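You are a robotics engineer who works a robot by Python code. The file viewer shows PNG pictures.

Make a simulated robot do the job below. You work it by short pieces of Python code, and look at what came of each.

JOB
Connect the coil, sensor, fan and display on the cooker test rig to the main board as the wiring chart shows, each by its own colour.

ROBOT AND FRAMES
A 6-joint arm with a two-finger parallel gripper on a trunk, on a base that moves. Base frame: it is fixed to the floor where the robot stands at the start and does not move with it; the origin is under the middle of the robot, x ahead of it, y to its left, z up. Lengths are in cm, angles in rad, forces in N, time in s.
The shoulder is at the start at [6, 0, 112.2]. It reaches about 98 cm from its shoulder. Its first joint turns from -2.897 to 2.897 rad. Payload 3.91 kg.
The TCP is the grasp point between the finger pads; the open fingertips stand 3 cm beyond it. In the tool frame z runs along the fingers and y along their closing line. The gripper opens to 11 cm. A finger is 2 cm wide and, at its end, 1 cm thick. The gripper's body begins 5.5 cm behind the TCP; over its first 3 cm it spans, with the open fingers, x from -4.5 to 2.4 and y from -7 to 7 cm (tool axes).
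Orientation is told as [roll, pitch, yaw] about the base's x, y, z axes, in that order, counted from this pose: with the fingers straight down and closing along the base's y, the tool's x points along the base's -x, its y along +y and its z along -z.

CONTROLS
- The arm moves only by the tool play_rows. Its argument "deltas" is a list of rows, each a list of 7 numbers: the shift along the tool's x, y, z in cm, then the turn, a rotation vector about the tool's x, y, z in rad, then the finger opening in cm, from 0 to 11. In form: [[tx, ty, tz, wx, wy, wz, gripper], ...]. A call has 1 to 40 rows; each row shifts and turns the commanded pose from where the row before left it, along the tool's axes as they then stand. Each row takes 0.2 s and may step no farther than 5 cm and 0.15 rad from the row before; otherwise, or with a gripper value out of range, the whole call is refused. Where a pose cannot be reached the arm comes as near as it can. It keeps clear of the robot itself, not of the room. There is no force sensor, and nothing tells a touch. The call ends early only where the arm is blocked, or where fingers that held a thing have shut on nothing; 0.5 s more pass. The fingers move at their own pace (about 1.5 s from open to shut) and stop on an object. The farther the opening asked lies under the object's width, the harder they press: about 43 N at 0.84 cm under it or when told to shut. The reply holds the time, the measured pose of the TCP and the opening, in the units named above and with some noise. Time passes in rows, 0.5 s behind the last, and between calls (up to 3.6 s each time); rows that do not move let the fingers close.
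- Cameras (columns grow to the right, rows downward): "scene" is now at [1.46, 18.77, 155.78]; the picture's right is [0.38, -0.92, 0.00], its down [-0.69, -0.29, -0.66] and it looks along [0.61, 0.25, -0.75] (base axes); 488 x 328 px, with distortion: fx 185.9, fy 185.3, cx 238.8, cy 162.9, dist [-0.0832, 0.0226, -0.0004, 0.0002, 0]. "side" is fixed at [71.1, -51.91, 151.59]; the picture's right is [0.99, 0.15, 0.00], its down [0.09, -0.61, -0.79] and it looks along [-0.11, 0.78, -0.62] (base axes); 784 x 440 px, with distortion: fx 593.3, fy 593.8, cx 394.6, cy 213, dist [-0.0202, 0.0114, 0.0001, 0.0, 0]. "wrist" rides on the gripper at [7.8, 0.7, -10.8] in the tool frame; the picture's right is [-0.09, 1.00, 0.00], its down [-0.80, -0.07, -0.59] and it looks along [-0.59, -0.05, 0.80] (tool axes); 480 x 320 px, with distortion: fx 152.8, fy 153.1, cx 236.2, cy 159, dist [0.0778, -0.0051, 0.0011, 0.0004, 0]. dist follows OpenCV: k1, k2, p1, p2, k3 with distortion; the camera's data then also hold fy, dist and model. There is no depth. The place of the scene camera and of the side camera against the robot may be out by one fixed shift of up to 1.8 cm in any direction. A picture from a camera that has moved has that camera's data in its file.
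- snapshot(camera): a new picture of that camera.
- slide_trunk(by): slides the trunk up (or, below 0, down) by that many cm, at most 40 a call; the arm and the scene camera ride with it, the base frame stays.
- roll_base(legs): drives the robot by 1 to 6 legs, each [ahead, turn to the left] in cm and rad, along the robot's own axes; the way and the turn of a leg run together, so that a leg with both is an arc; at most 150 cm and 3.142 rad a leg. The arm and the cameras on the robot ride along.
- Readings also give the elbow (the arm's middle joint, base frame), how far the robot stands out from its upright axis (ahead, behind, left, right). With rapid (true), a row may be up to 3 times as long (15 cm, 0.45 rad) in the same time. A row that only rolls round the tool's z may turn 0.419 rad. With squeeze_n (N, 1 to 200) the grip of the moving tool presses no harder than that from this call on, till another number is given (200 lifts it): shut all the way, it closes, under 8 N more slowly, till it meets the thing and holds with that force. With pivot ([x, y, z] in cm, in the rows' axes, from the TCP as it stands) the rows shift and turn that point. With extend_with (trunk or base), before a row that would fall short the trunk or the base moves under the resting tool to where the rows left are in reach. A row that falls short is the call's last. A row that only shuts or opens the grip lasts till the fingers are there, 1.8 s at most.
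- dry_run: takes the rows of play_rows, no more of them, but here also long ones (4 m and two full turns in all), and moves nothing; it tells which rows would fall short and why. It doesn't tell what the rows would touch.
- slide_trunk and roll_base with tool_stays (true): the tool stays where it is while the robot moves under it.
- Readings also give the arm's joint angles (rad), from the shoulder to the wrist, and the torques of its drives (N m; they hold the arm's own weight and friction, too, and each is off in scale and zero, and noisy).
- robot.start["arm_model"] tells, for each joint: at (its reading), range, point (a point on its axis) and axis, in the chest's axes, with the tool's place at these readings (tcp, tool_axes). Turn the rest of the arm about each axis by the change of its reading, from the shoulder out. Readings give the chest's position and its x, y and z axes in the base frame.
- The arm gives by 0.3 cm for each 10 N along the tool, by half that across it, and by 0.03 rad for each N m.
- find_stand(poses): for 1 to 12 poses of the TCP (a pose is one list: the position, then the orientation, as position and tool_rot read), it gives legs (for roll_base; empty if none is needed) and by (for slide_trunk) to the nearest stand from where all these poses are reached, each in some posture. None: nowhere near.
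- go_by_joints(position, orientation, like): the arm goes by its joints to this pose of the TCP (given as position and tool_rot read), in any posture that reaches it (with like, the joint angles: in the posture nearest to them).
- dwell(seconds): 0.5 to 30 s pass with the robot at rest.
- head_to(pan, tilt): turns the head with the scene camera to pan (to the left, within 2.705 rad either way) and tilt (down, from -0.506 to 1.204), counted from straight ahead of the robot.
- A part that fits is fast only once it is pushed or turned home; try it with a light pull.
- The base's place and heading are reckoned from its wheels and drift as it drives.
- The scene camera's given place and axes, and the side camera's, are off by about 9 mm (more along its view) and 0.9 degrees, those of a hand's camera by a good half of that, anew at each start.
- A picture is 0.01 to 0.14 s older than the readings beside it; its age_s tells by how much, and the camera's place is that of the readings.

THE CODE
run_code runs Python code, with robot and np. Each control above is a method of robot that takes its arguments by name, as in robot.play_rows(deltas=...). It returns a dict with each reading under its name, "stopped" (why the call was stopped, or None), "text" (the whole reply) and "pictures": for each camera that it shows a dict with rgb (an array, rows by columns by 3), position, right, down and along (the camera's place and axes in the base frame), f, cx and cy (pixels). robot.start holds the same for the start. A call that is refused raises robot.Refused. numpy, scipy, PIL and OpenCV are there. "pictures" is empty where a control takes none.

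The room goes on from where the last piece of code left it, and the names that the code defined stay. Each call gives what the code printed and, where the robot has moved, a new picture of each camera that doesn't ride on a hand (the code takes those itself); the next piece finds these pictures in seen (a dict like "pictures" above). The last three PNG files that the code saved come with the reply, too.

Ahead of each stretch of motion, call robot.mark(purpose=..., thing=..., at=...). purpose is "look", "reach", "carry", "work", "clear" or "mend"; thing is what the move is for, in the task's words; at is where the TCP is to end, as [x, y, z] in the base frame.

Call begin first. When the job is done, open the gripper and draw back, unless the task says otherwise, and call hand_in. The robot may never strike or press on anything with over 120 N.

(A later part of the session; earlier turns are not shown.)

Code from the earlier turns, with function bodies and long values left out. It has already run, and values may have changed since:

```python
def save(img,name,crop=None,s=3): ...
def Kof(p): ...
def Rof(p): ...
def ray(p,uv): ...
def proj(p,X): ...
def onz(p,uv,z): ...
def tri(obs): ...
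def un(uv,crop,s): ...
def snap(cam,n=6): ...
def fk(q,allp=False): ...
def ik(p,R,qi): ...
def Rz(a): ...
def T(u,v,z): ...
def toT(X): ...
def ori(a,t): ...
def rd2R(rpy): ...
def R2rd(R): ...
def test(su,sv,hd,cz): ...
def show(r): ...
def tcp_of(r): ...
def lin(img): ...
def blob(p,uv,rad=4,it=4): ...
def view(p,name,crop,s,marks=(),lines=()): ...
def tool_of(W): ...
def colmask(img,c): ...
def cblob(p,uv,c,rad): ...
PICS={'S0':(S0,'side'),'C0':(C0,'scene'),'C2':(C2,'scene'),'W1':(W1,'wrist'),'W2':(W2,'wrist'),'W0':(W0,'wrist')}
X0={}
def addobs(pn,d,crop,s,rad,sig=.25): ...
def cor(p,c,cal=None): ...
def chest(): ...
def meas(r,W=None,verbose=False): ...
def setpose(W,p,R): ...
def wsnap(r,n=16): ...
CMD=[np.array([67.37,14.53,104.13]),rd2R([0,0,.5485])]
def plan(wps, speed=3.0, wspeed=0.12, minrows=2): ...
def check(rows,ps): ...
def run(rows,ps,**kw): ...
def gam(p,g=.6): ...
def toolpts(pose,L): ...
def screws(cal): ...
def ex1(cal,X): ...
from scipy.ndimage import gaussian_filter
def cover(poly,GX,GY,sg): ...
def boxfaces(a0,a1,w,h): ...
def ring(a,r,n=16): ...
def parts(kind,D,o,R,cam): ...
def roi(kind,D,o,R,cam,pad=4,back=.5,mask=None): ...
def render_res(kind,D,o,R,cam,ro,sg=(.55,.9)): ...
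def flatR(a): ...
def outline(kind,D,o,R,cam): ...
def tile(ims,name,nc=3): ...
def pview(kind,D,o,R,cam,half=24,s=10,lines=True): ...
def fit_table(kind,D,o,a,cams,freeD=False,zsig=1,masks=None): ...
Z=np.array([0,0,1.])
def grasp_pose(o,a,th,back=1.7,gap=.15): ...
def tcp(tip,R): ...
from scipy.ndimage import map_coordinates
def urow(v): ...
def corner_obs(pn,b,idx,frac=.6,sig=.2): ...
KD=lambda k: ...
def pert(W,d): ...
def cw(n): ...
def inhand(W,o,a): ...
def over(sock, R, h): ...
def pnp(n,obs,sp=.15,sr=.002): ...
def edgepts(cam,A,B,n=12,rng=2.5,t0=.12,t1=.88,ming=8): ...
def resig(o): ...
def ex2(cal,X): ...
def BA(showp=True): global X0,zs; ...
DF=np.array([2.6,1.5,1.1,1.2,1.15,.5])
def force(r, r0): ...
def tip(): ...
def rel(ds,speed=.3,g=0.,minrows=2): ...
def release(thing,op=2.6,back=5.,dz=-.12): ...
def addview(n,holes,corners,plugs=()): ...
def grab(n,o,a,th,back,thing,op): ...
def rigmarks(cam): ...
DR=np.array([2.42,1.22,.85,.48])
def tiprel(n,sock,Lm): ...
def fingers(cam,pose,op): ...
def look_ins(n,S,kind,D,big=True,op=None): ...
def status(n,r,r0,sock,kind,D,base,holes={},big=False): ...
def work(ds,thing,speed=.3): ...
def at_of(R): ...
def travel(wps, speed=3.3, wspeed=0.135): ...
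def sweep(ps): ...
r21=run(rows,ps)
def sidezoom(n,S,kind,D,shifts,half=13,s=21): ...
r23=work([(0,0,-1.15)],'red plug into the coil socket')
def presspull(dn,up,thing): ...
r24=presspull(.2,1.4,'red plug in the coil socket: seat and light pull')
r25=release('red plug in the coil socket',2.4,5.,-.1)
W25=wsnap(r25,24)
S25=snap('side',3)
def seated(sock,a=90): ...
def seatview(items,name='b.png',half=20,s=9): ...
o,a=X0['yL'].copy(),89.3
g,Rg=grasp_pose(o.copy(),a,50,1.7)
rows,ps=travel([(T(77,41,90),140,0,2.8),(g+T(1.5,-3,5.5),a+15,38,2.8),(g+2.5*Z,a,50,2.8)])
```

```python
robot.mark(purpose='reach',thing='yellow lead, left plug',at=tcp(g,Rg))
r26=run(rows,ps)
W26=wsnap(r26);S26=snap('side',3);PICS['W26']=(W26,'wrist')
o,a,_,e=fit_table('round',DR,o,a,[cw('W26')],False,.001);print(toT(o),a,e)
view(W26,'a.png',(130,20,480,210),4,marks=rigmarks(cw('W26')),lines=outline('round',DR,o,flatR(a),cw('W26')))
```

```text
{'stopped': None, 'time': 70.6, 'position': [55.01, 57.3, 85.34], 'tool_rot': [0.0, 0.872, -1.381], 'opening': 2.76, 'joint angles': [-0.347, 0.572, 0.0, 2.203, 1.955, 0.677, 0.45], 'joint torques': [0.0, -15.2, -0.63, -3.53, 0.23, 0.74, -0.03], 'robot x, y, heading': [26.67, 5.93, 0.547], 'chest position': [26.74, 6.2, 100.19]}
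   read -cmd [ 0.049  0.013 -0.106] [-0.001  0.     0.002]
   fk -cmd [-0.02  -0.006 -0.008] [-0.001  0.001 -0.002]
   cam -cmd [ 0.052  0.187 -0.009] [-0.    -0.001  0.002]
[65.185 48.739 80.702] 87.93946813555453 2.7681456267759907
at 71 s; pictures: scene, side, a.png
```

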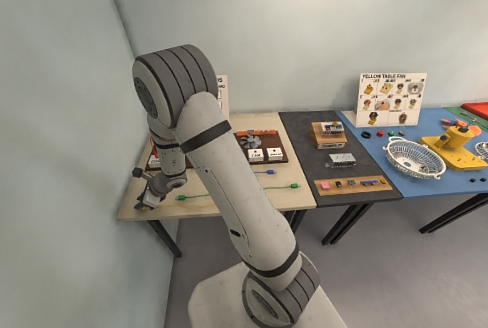

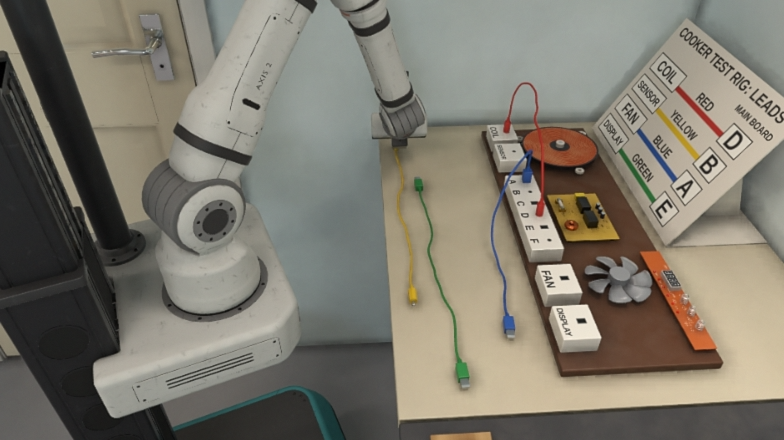

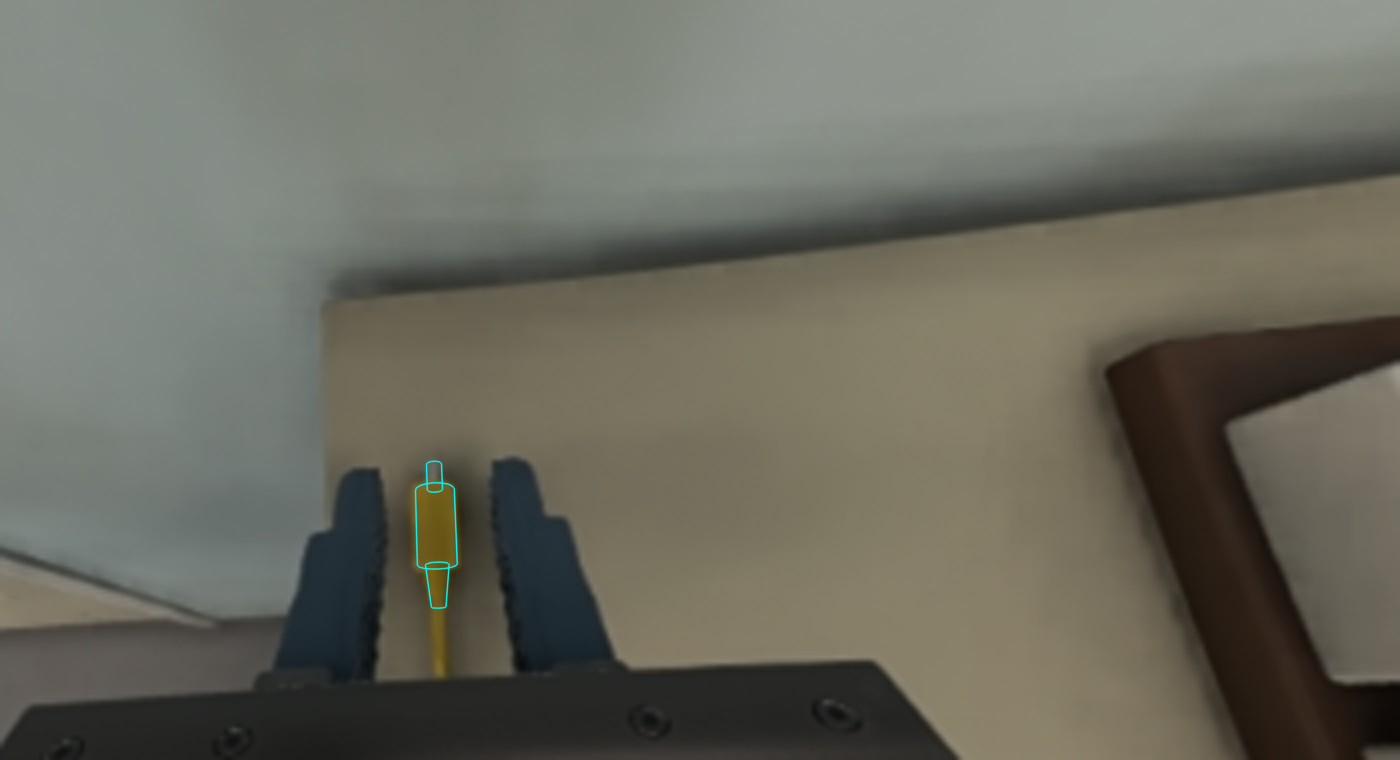

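```python
def grab(n,o,a,th,back,thing,op):
    g,Rg=grasp_pose(o.copy(),a,th,back,.12);p,R=cw(n)['tool'];off=(p+3*R[:,2]-tip())*.6;print('off',toT(off))
    rows,ps=plan([(g-off,Rg,op)],speed=1.);rows.append([0,0,0,0,0,0,0.]);ps.append(ps[-1])
    robot.mark(purpose='reach',thing=thing,at=tcp(g,Rg));return run(rows,ps)
a=88.4
r27=grab('W26',o,a,50,1.65,'yellow lead, left plug',2.8)
W27=wsnap(r27);S27=snap('side',3);PICS['W27']=(W27,'wrist')
HO,HR=inhand(cw('W27'),o,a);HO[1]=.03;print(HO)
look_ins('W27',S27,'round',DR,False)
Ri=ori(160,-40);tg=over('sensor',Ri,.85+.7)+T(.15,0,0)
rows,ps=travel([(T(67,41.5,88),a+5,36,0),(T(80,36.5,91),125,-8,0),(tg+T(-1.5,0,2),153,-35,0),(tg,160,-40,0)],2.5,.11);check(rows,ps);sweep(ps)
```

```text
off [ 0.015  0.038 -0.025]
{'stopped': None, 'time': 72.5, 'position': [54.64, 57.58, 82.88], 'tool_rot': [0.001, 0.872, -1.4], 'opening': 1.26, 'joint angles': [-0.358, 0.632, 0.0, 2.203, 2.053, 0.695, 0.358], 'joint torques': [0.74, -15.11, -0.57, -3.39, 0.07, 0.35, 0.08], 'robot x, y, heading': [26.67, 5.93, 0.547], 'chest position': [26.73, 6.2, 100.2]}
   read -cmd [-0.086  0.212 -0.061] [-0.001 -0.001 -0.002]
   fk -cmd [-0.013  0.094  0.022] [ 0.     0.001 -0.003]
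   cam -cmd [-0.088  0.126 -0.03 ] [ 0.001  0.002 -0.   ]
[0.38  0.03  3.902]
rows 23 max dq [0.02 0.06 0.   0.08 0.3  0.07 0.25] min [-0.41  0.39  0.    1.53 -1.04  0.56  0.36] max [-0.26  0.69  0.    2.22  2.05  1.01  1.89]
every row is in reach
hand sweep min [58.171 20.909 80.691] max [ 90.434  50.026 117.74 ]
at 73 s; pictures: scene, side, b.png
```

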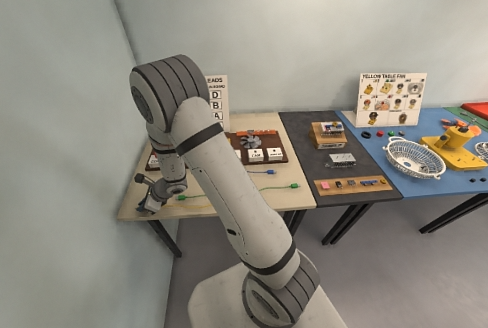

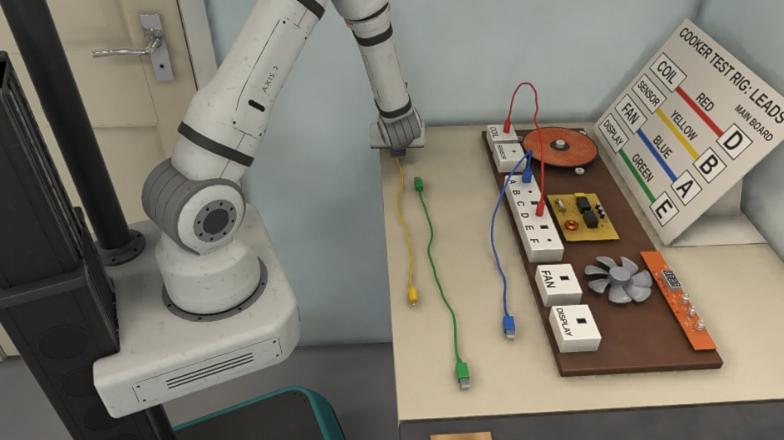

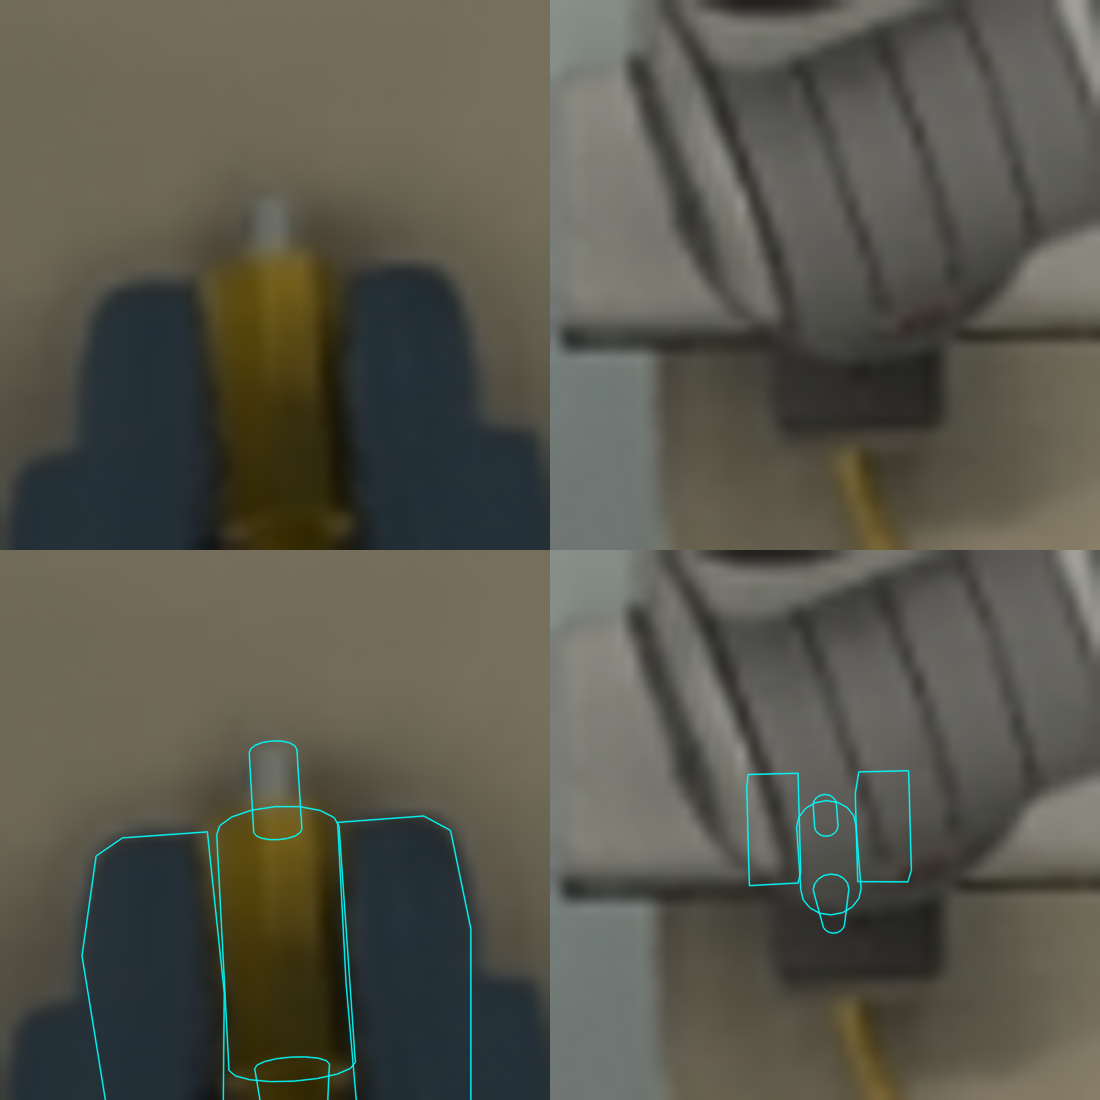

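```python
HO[1]=-.02
robot.mark(purpose='carry',thing='yellow lead, plug for the sensor',at=tcp(tg,Ri))
r28=run(rows,ps)
W28=wsnap(r28,24);S28=snap('side',3);PICS['W28']=(W28,'wrist')
addview('W28',{'sensor':(5,2.5)},{})
look_ins('W28',S28,'round',DR);d=tiprel('W28','sensor',.85)
import os;os.rename('a.png','c.png');sidezoom('W28',S28,'round',DR,[(0,0,0),(.12,-.04,-.05)])
```

```text
{'stopped': None, 'time': 77.6, 'position': [78.01, 54.28, 89.32], 'tool_rot': [-0.006, -0.696, -0.148], 'opening': 1.26, 'joint angles': [-0.407, 0.7, 0.0, 1.653, -1.03, 0.735, 1.883], 'joint torques': [-0.46, -20.23, -0.34, -6.08, -0.41, 0.15, 0.02], 'robot x, y, heading': [26.67, 5.93, 0.547], 'chest position': [26.74, 6.2, 100.19]}
   read -cmd [ 0.02   0.071 -0.057] [-0.004  0.004 -0.003]
   fk -cmd [ 0.055  0.103 -0.126] [-0.004  0.004 -0.002]
   cam -cmd [ 0.038  0.178 -0.163] [-0.003  0.002 -0.003]
pnp [-0.042 -0.05  -0.043] [-0.  0. -0.] sd [0.09  0.024 0.048] [('sensor', [-0.02, -0.01])]
tip rel socket [0.113 0.    0.538] axis [-0.003 -0.004 -1.   ]
at 78 s; pictures: scene, side, c.png, b.png, a.png
```

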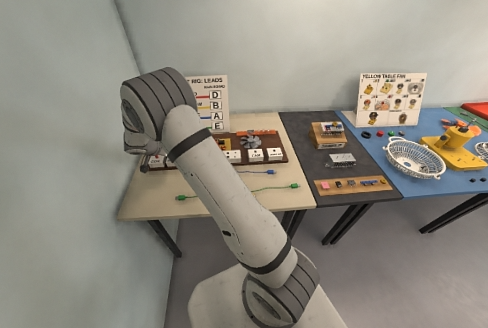

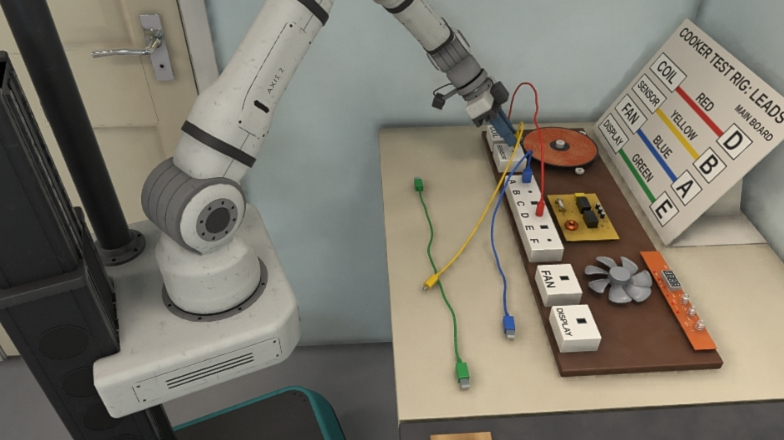

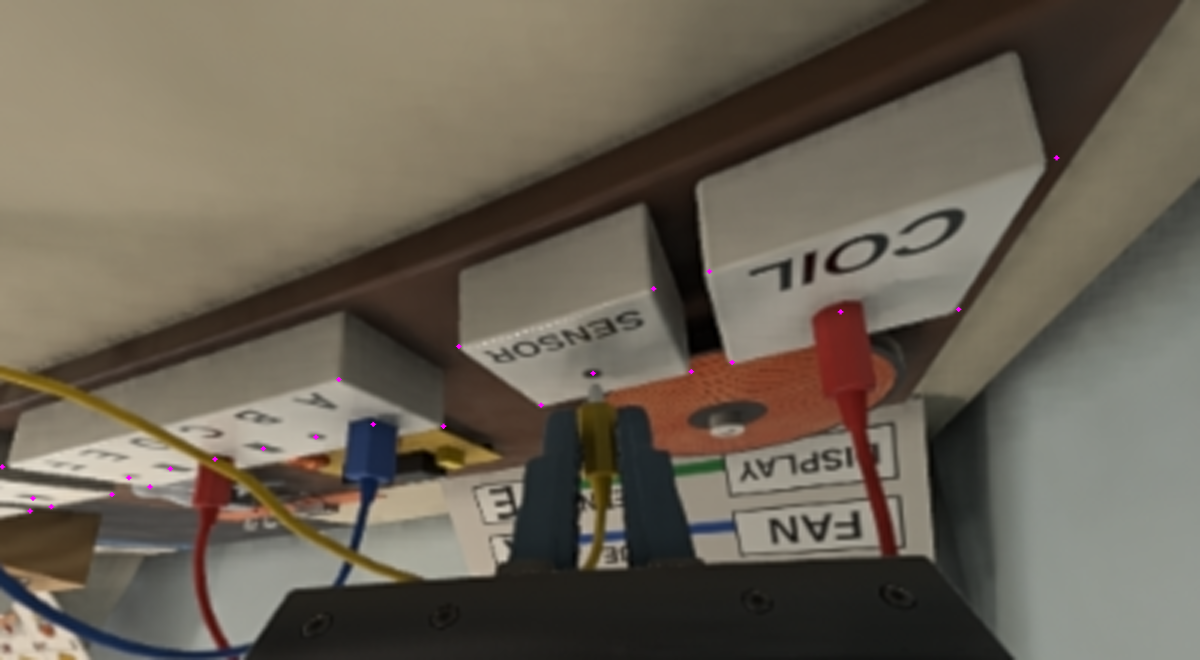

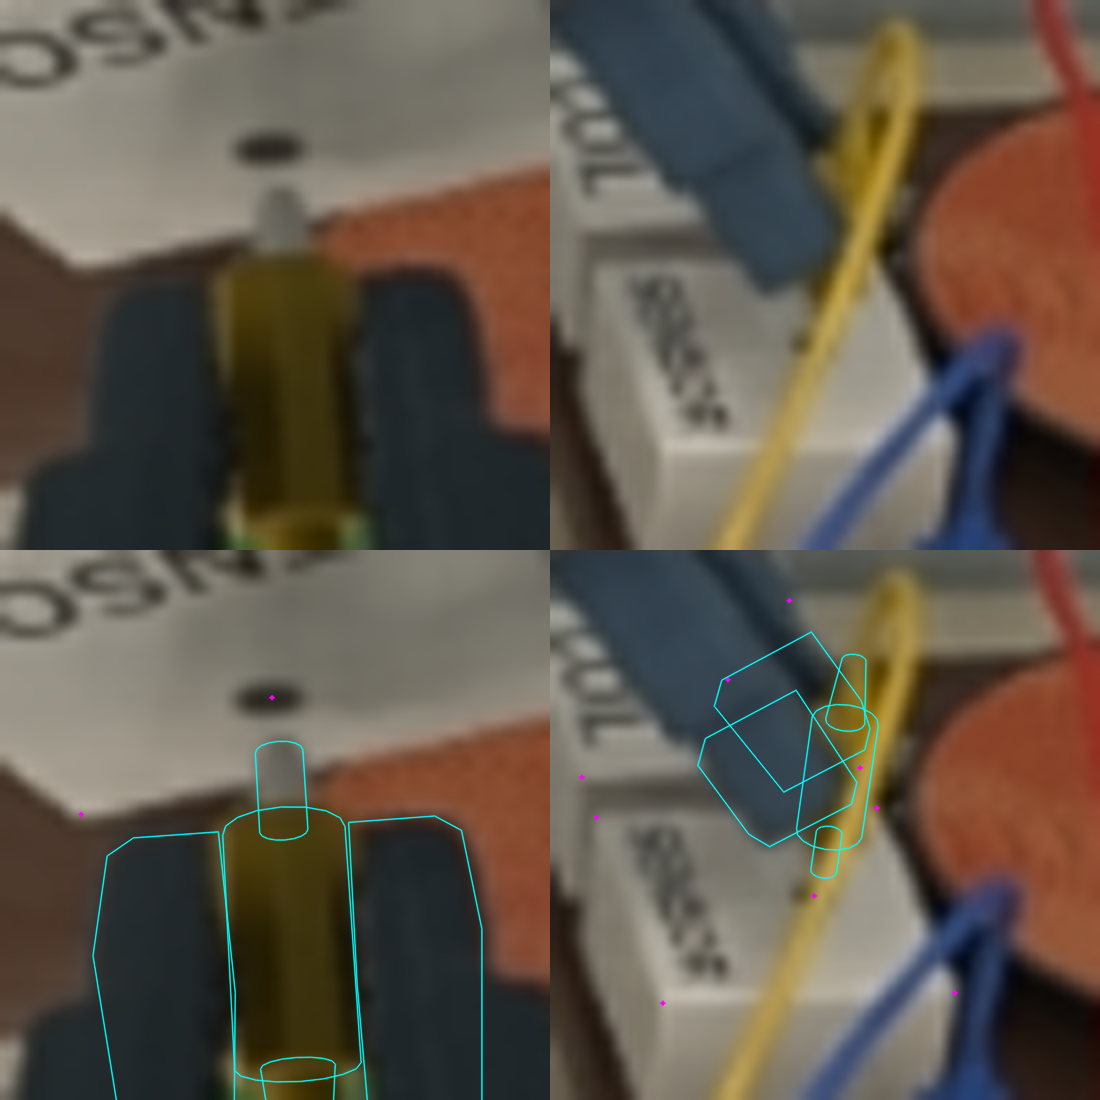

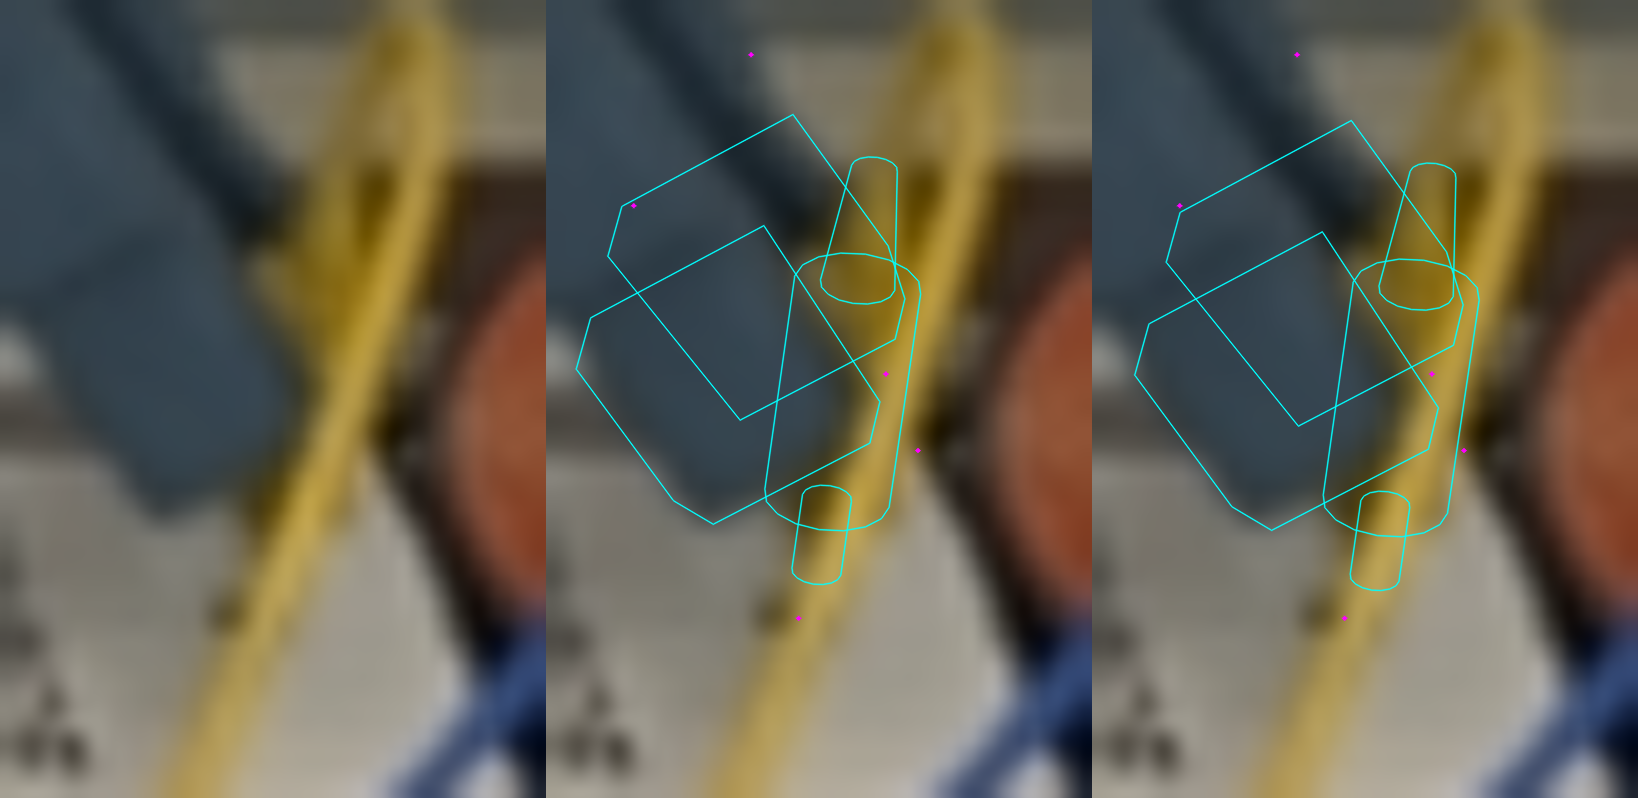

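```python
r29=work([(-.12,-.02,-.25),(-.12,-.02,-1.5)],'yellow plug into the sensor socket')
W29,S29=status('W29',r29,r28,'sensor','round',DR,'W28',{'B':(4.5,2)})
```

```text
{'stopped': None, 'time': 79.3, 'position': [77.91, 54.34, 88.48], 'tool_rot': [0.003, -0.704, -0.151], 'opening': 1.26, 'joint angles': [-0.41, 0.71, 0.0, 1.667, -1.066, 0.721, 1.929], 'joint torques': [-1.54, -15.12, -0.87, -4.04, 0.18, -0.3, 0.02], 'robot x, y, heading': [26.67, 5.93, 0.547], 'chest position': [26.7, 6.16, 100.2]}
   read -cmd [0.054 0.17  0.603] [ 0.    -0.006  0.   ]
   fk -cmd [-0.001  0.136  0.495] [ 0.    -0.005  0.   ]
   cam -cmd [0.018 0.192 0.577] [-0.001 -0.006  0.001]
pnp [-0.164 -0.117 -0.016] [-0.  0. -0.] sd [0.096 0.088 0.043] [('B', [-0.04, -0.01])]
force [-0.049 -0.639  7.03 ] face rel socket [-0.109 -0.019  0.605]
at 79 s; pictures: scene, side, b.png
```

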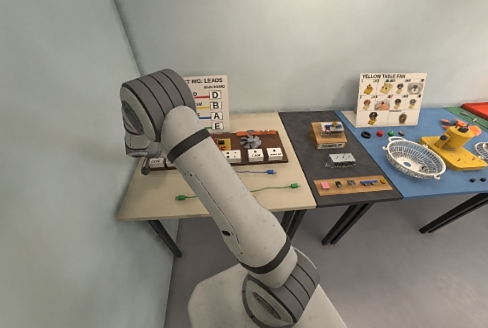

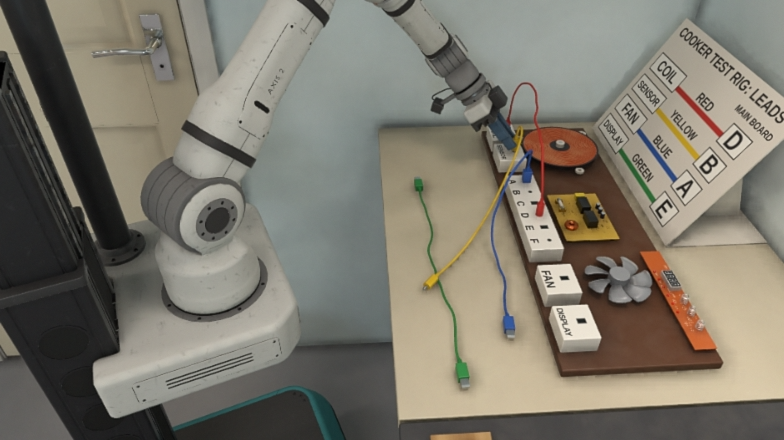

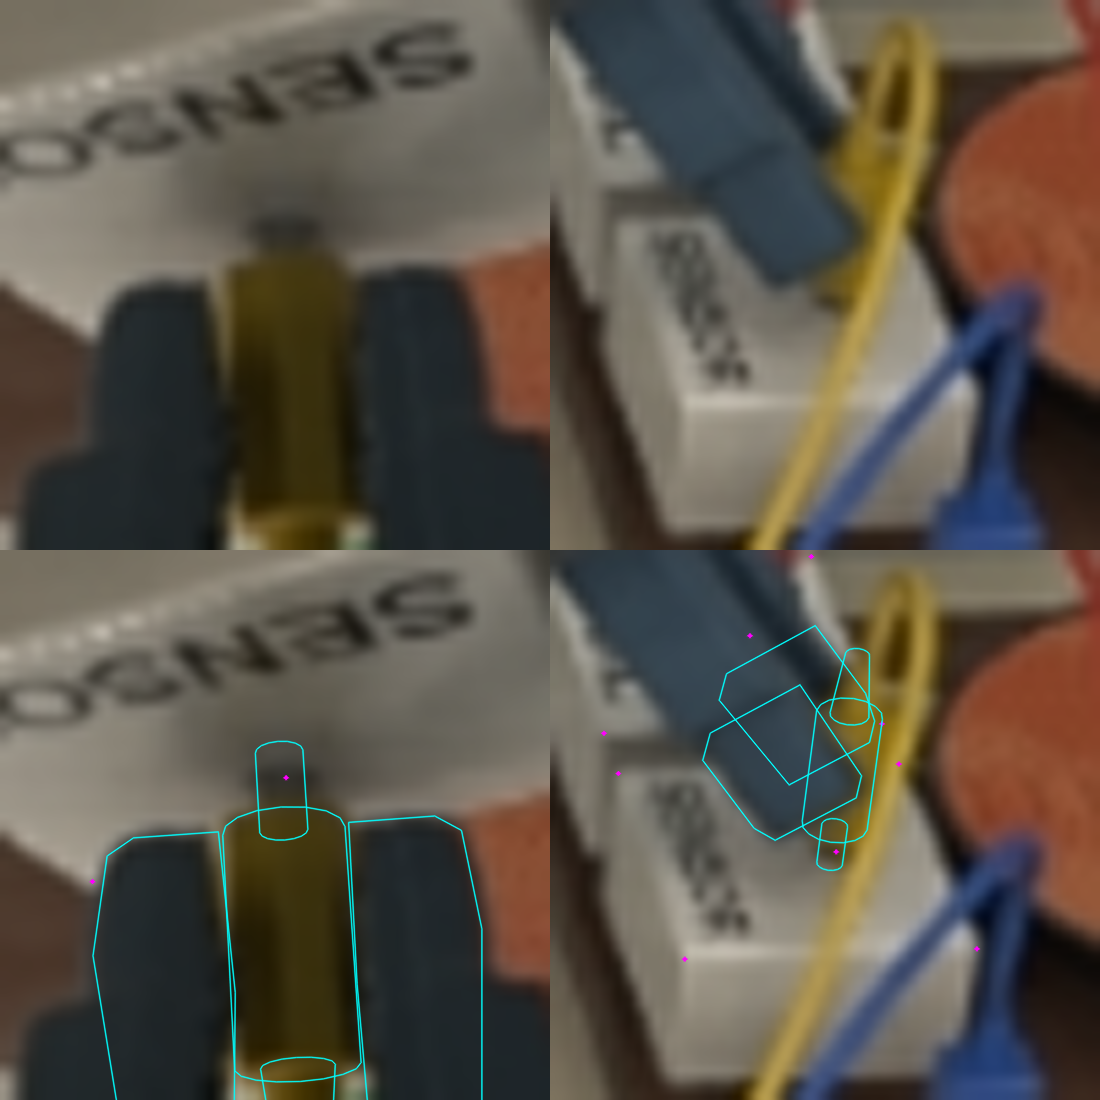

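```python
r30=work([(0,0,-1.15)],'yellow plug into the sensor socket')
W30,S30=status('W30',r30,r28,'sensor','round',DR,'W28',{'B':(4.5,2)})
```

```text
{'stopped': None, 'time': 80.5, 'position': [77.79, 54.33, 87.87], 'tool_rot': [0.006, -0.716, -0.153], 'opening': 1.26, 'joint angles': [-0.412, 0.724, 0.0, 1.667, -1.096, 0.719, 1.962], 'joint torques': [1.17, -7.27, -0.84, -1.11, 0.87, -1.05, -0.01], 'robot x, y, heading': [26.67, 5.93, 0.547], 'chest position': [26.54, 6.09, 100.3]}
   read -cmd [-0.065  0.184  1.143] [-0.002 -0.018 -0.   ]
   fk -cmd [0.12  0.205 0.999] [-0.003 -0.016 -0.   ]
   cam -cmd [-0.044  0.075  1.12 ] [-0.004 -0.018 -0.001]
pnp [-0.154 -0.134  0.025] [-0.  0. -0.] sd [0.097 0.088 0.041] [('B', [-0.04, 0.0])]
force [-5.521  0.043 20.385] face rel socket [-0.083 -0.057  0.051]
at 81 s; pictures: scene, side, b.png
```

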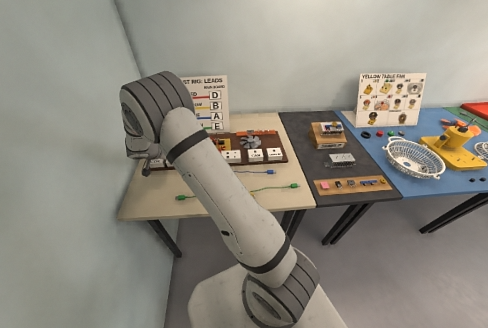

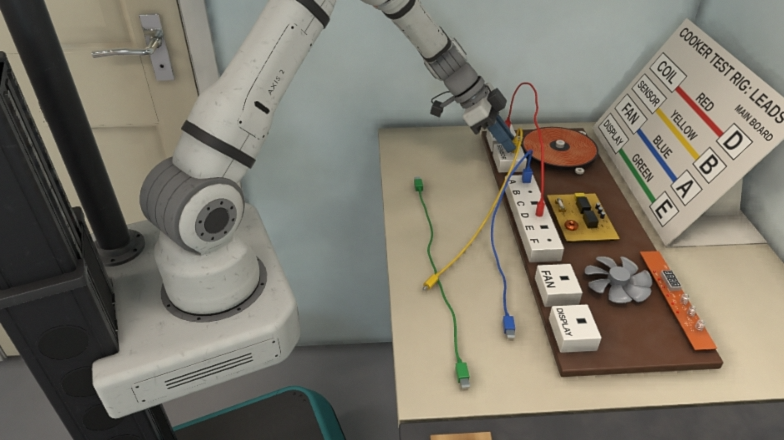

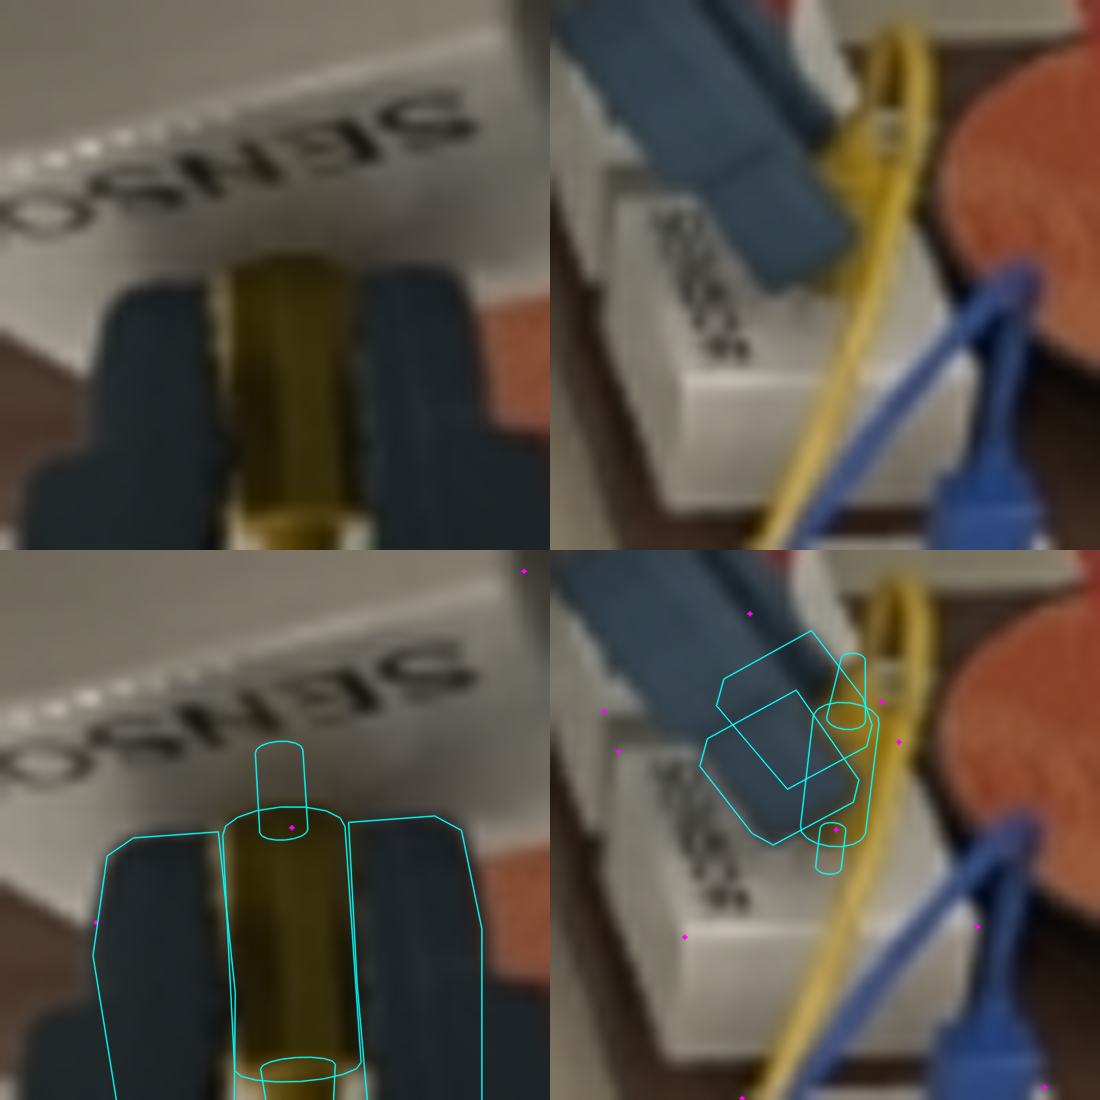

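```python
r31=presspull(0,1.42,'light pull on yellow plug in the sensor socket')
W31,S31=status('W31',r31,r28,'sensor','round',DR,'W28',{'B':(4.5,2)})
s=cor(S31,'side');o=onz(s,(427,285),80.72)
o,a,_,e=fit_table('round',DR,o,228,[s],False,.001);print(toT(o),a,e)
tile([pview('round',DR,o,flatR(a),s,28,13,False),pview('round',DR,o,flatR(a),s,28,13)],'a.png',2)
```

```text
{'stopped': None, 'time': 81.5, 'position': [77.98, 54.43, 87.89], 'tool_rot': [0.001, -0.693, -0.149], 'opening': 1.26, 'joint angles': [-0.407, 0.714, 0.0, 1.667, -1.056, 0.712, 1.92], 'joint torques': [1.16, -23.36, -0.66, -6.91, -0.8, 0.84, 0.04], 'robot x, y, heading': [26.67, 5.93, 0.547], 'chest position': [26.82, 6.32, 100.09]}
   read -cmd [ 0.141  0.244 -0.257] [0.002 0.005 0.001]
   fk -cmd [-0.03   0.111 -0.15 ] [0.004 0.005 0.002]
   cam -cmd [ 0.054  0.112 -0.193] [0.003 0.005 0.001]
pnp [-0.155 -0.126  0.011] [-0.  0. -0.] sd [0.095 0.087 0.042] [('B', [-0.04, -0.0])]
force [-0.077  2.107 -4.592] face rel socket [-0.103 -0.026  0.118]
[67.302  3.247 80.72 ] 230.32399381442988 8.390274623932944
at 82 s; pictures: scene, side, b.png, a.png
```

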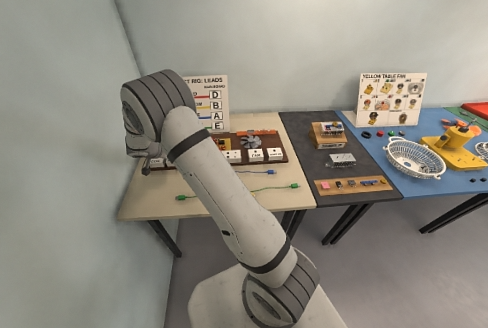

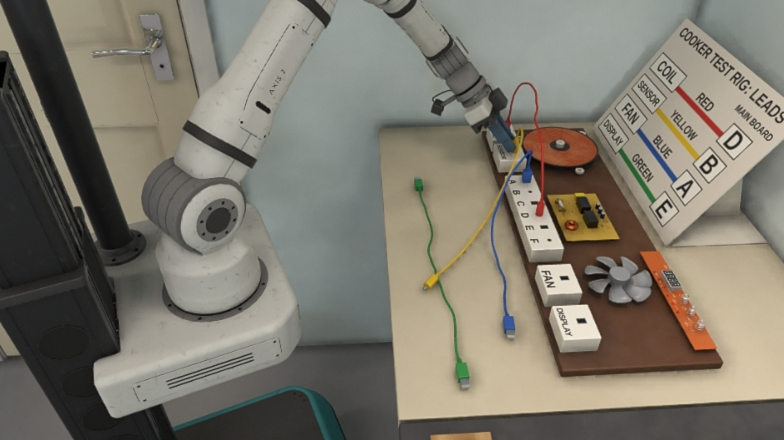

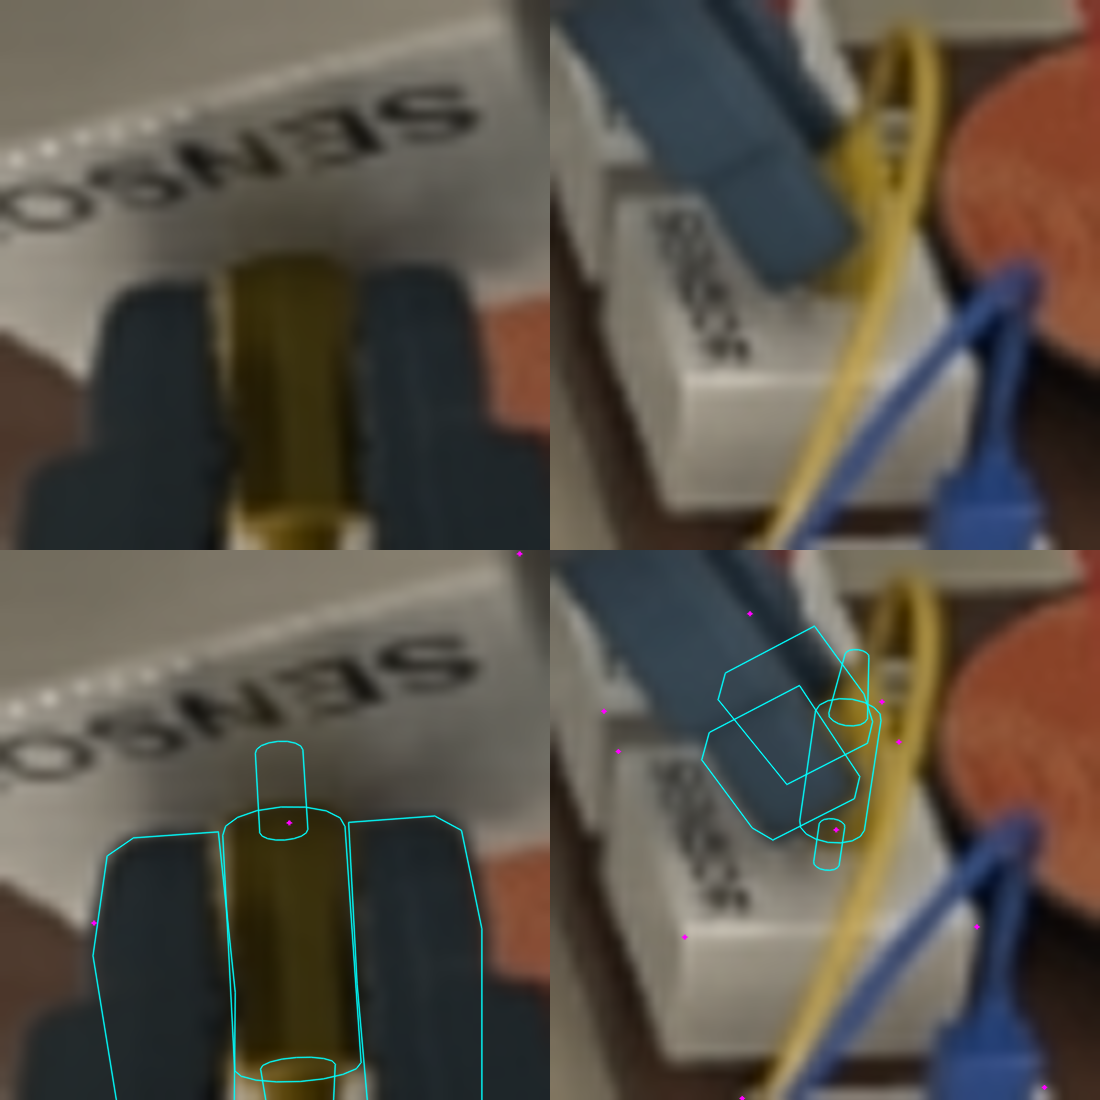

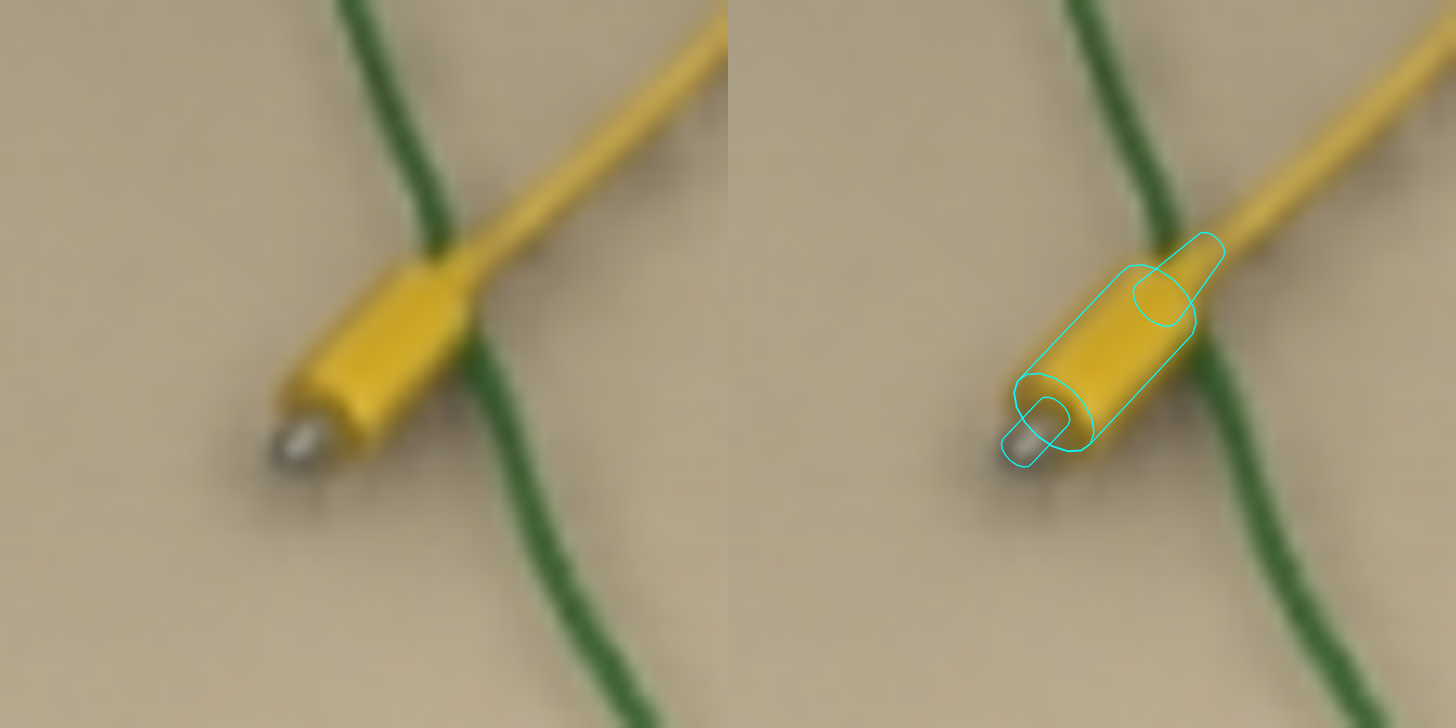

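```python
oy,ay=o.copy(),a
r32=release('yellow plug in the sensor socket',2.4,5.,-.12)
W32=wsnap(r32,24);S32=snap('side',3);C32=snap('scene',3);PICS['W32']=(W32,'wrist')
addview('W32',{'B':(4.5,2.3),'C':(7,4),'E':(6,3.5)},{})
seatview([('sensor',cw('W32')),('coil',cw('W32')),('D',cw('W32')),('A',cw('W32')),('sensor',cor(S32,'side'))],s=8)
def cable3d(col,S,others,rowsel,xr):
    s=cor(S,'side');m=colmask(s['img'],col);ms=[gaussian_filter(colmask(c['img'],col),.8) for c in others];out=[]
    for y in rowsel:
        x=xr[0]+np.argmax(gaussian_filter(m[y,xr[0]:xr[1]],1));zz=np.arange(80.2,100,.1);P=np.array([onz(s,(x,y),z) for z in zz]);sc=0
        for c,mm in zip(others,ms): uv=proj(c,P);sc=sc+map_coordinates(mm,uv.T[::-1],order=1)
        print((x,y),toT(P[np.argmax(sc)]),round(sc.max(),2))
cable3d('b',S25,[cw('W32'),cw('W28'),cw('W25')],[154,157,162,170,180,195,210,230,250],(485,524))
view(W32,'a.png',(0,0,480,260),3,marks=rigmarks(cw('W32')))
```

```text
{'stopped': None, 'time': 83.3, 'position': [74.79, 54.65, 91.9], 'tool_rot': [0.002, -0.698, -0.15], 'opening': 2.36, 'joint angles': [-0.456, 0.625, 0.0, 1.707, -1.004, 0.768, 1.892], 'joint torques': [-0.57, -18.96, -0.73, -5.99, -0.33, 0.26, 0.01], 'robot x, y, heading': [26.67, 5.93, 0.547], 'chest position': [26.78, 6.27, 100.12]}
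   read -cmd [ 0.078 -0.006  0.043] [ 0.001 -0.     0.   ]
   fk -cmd [ 0.122 -0.038  0.102] [ 0.003 -0.001  0.002]
   cam -cmd [0.093 0.008 0.041] [ 0.002 -0.001  0.001]
pnp [-0.16  -0.066  0.058] [-0.     0.    -0.001] sd [0.078 0.077 0.047] [('B', [0.33, -0.28]), ('C', [-2.99, 1.32]), ('E', [0.03, -0.07])]
(np.int64(523), 154) [86.248 21.591 93.8  ] 1.54
(np.int64(523), 157) [88.05  26.801 89.7  ] 1.22
(np.int64(519), 162) [87.707 27.686 88.   ] 2.86
(np.int64(513), 170) [86.84 27.96 86.  ] 2.65
(np.int64(523), 180) [88.494 26.02  84.9  ] 2.51
(np.int64(501), 195) [81.678 16.273 88.9  ] 1.31
(np.int64(495), 210) [80.587 15.01  86.6  ] 1.33
(np.int64(492), 230) [79.842 12.672 84.   ] 0.57
(np.int64(494), 250) [79.821  9.747 81.9  ] 0.35
at 83 s; pictures: scene, side, b.png, a.png
```

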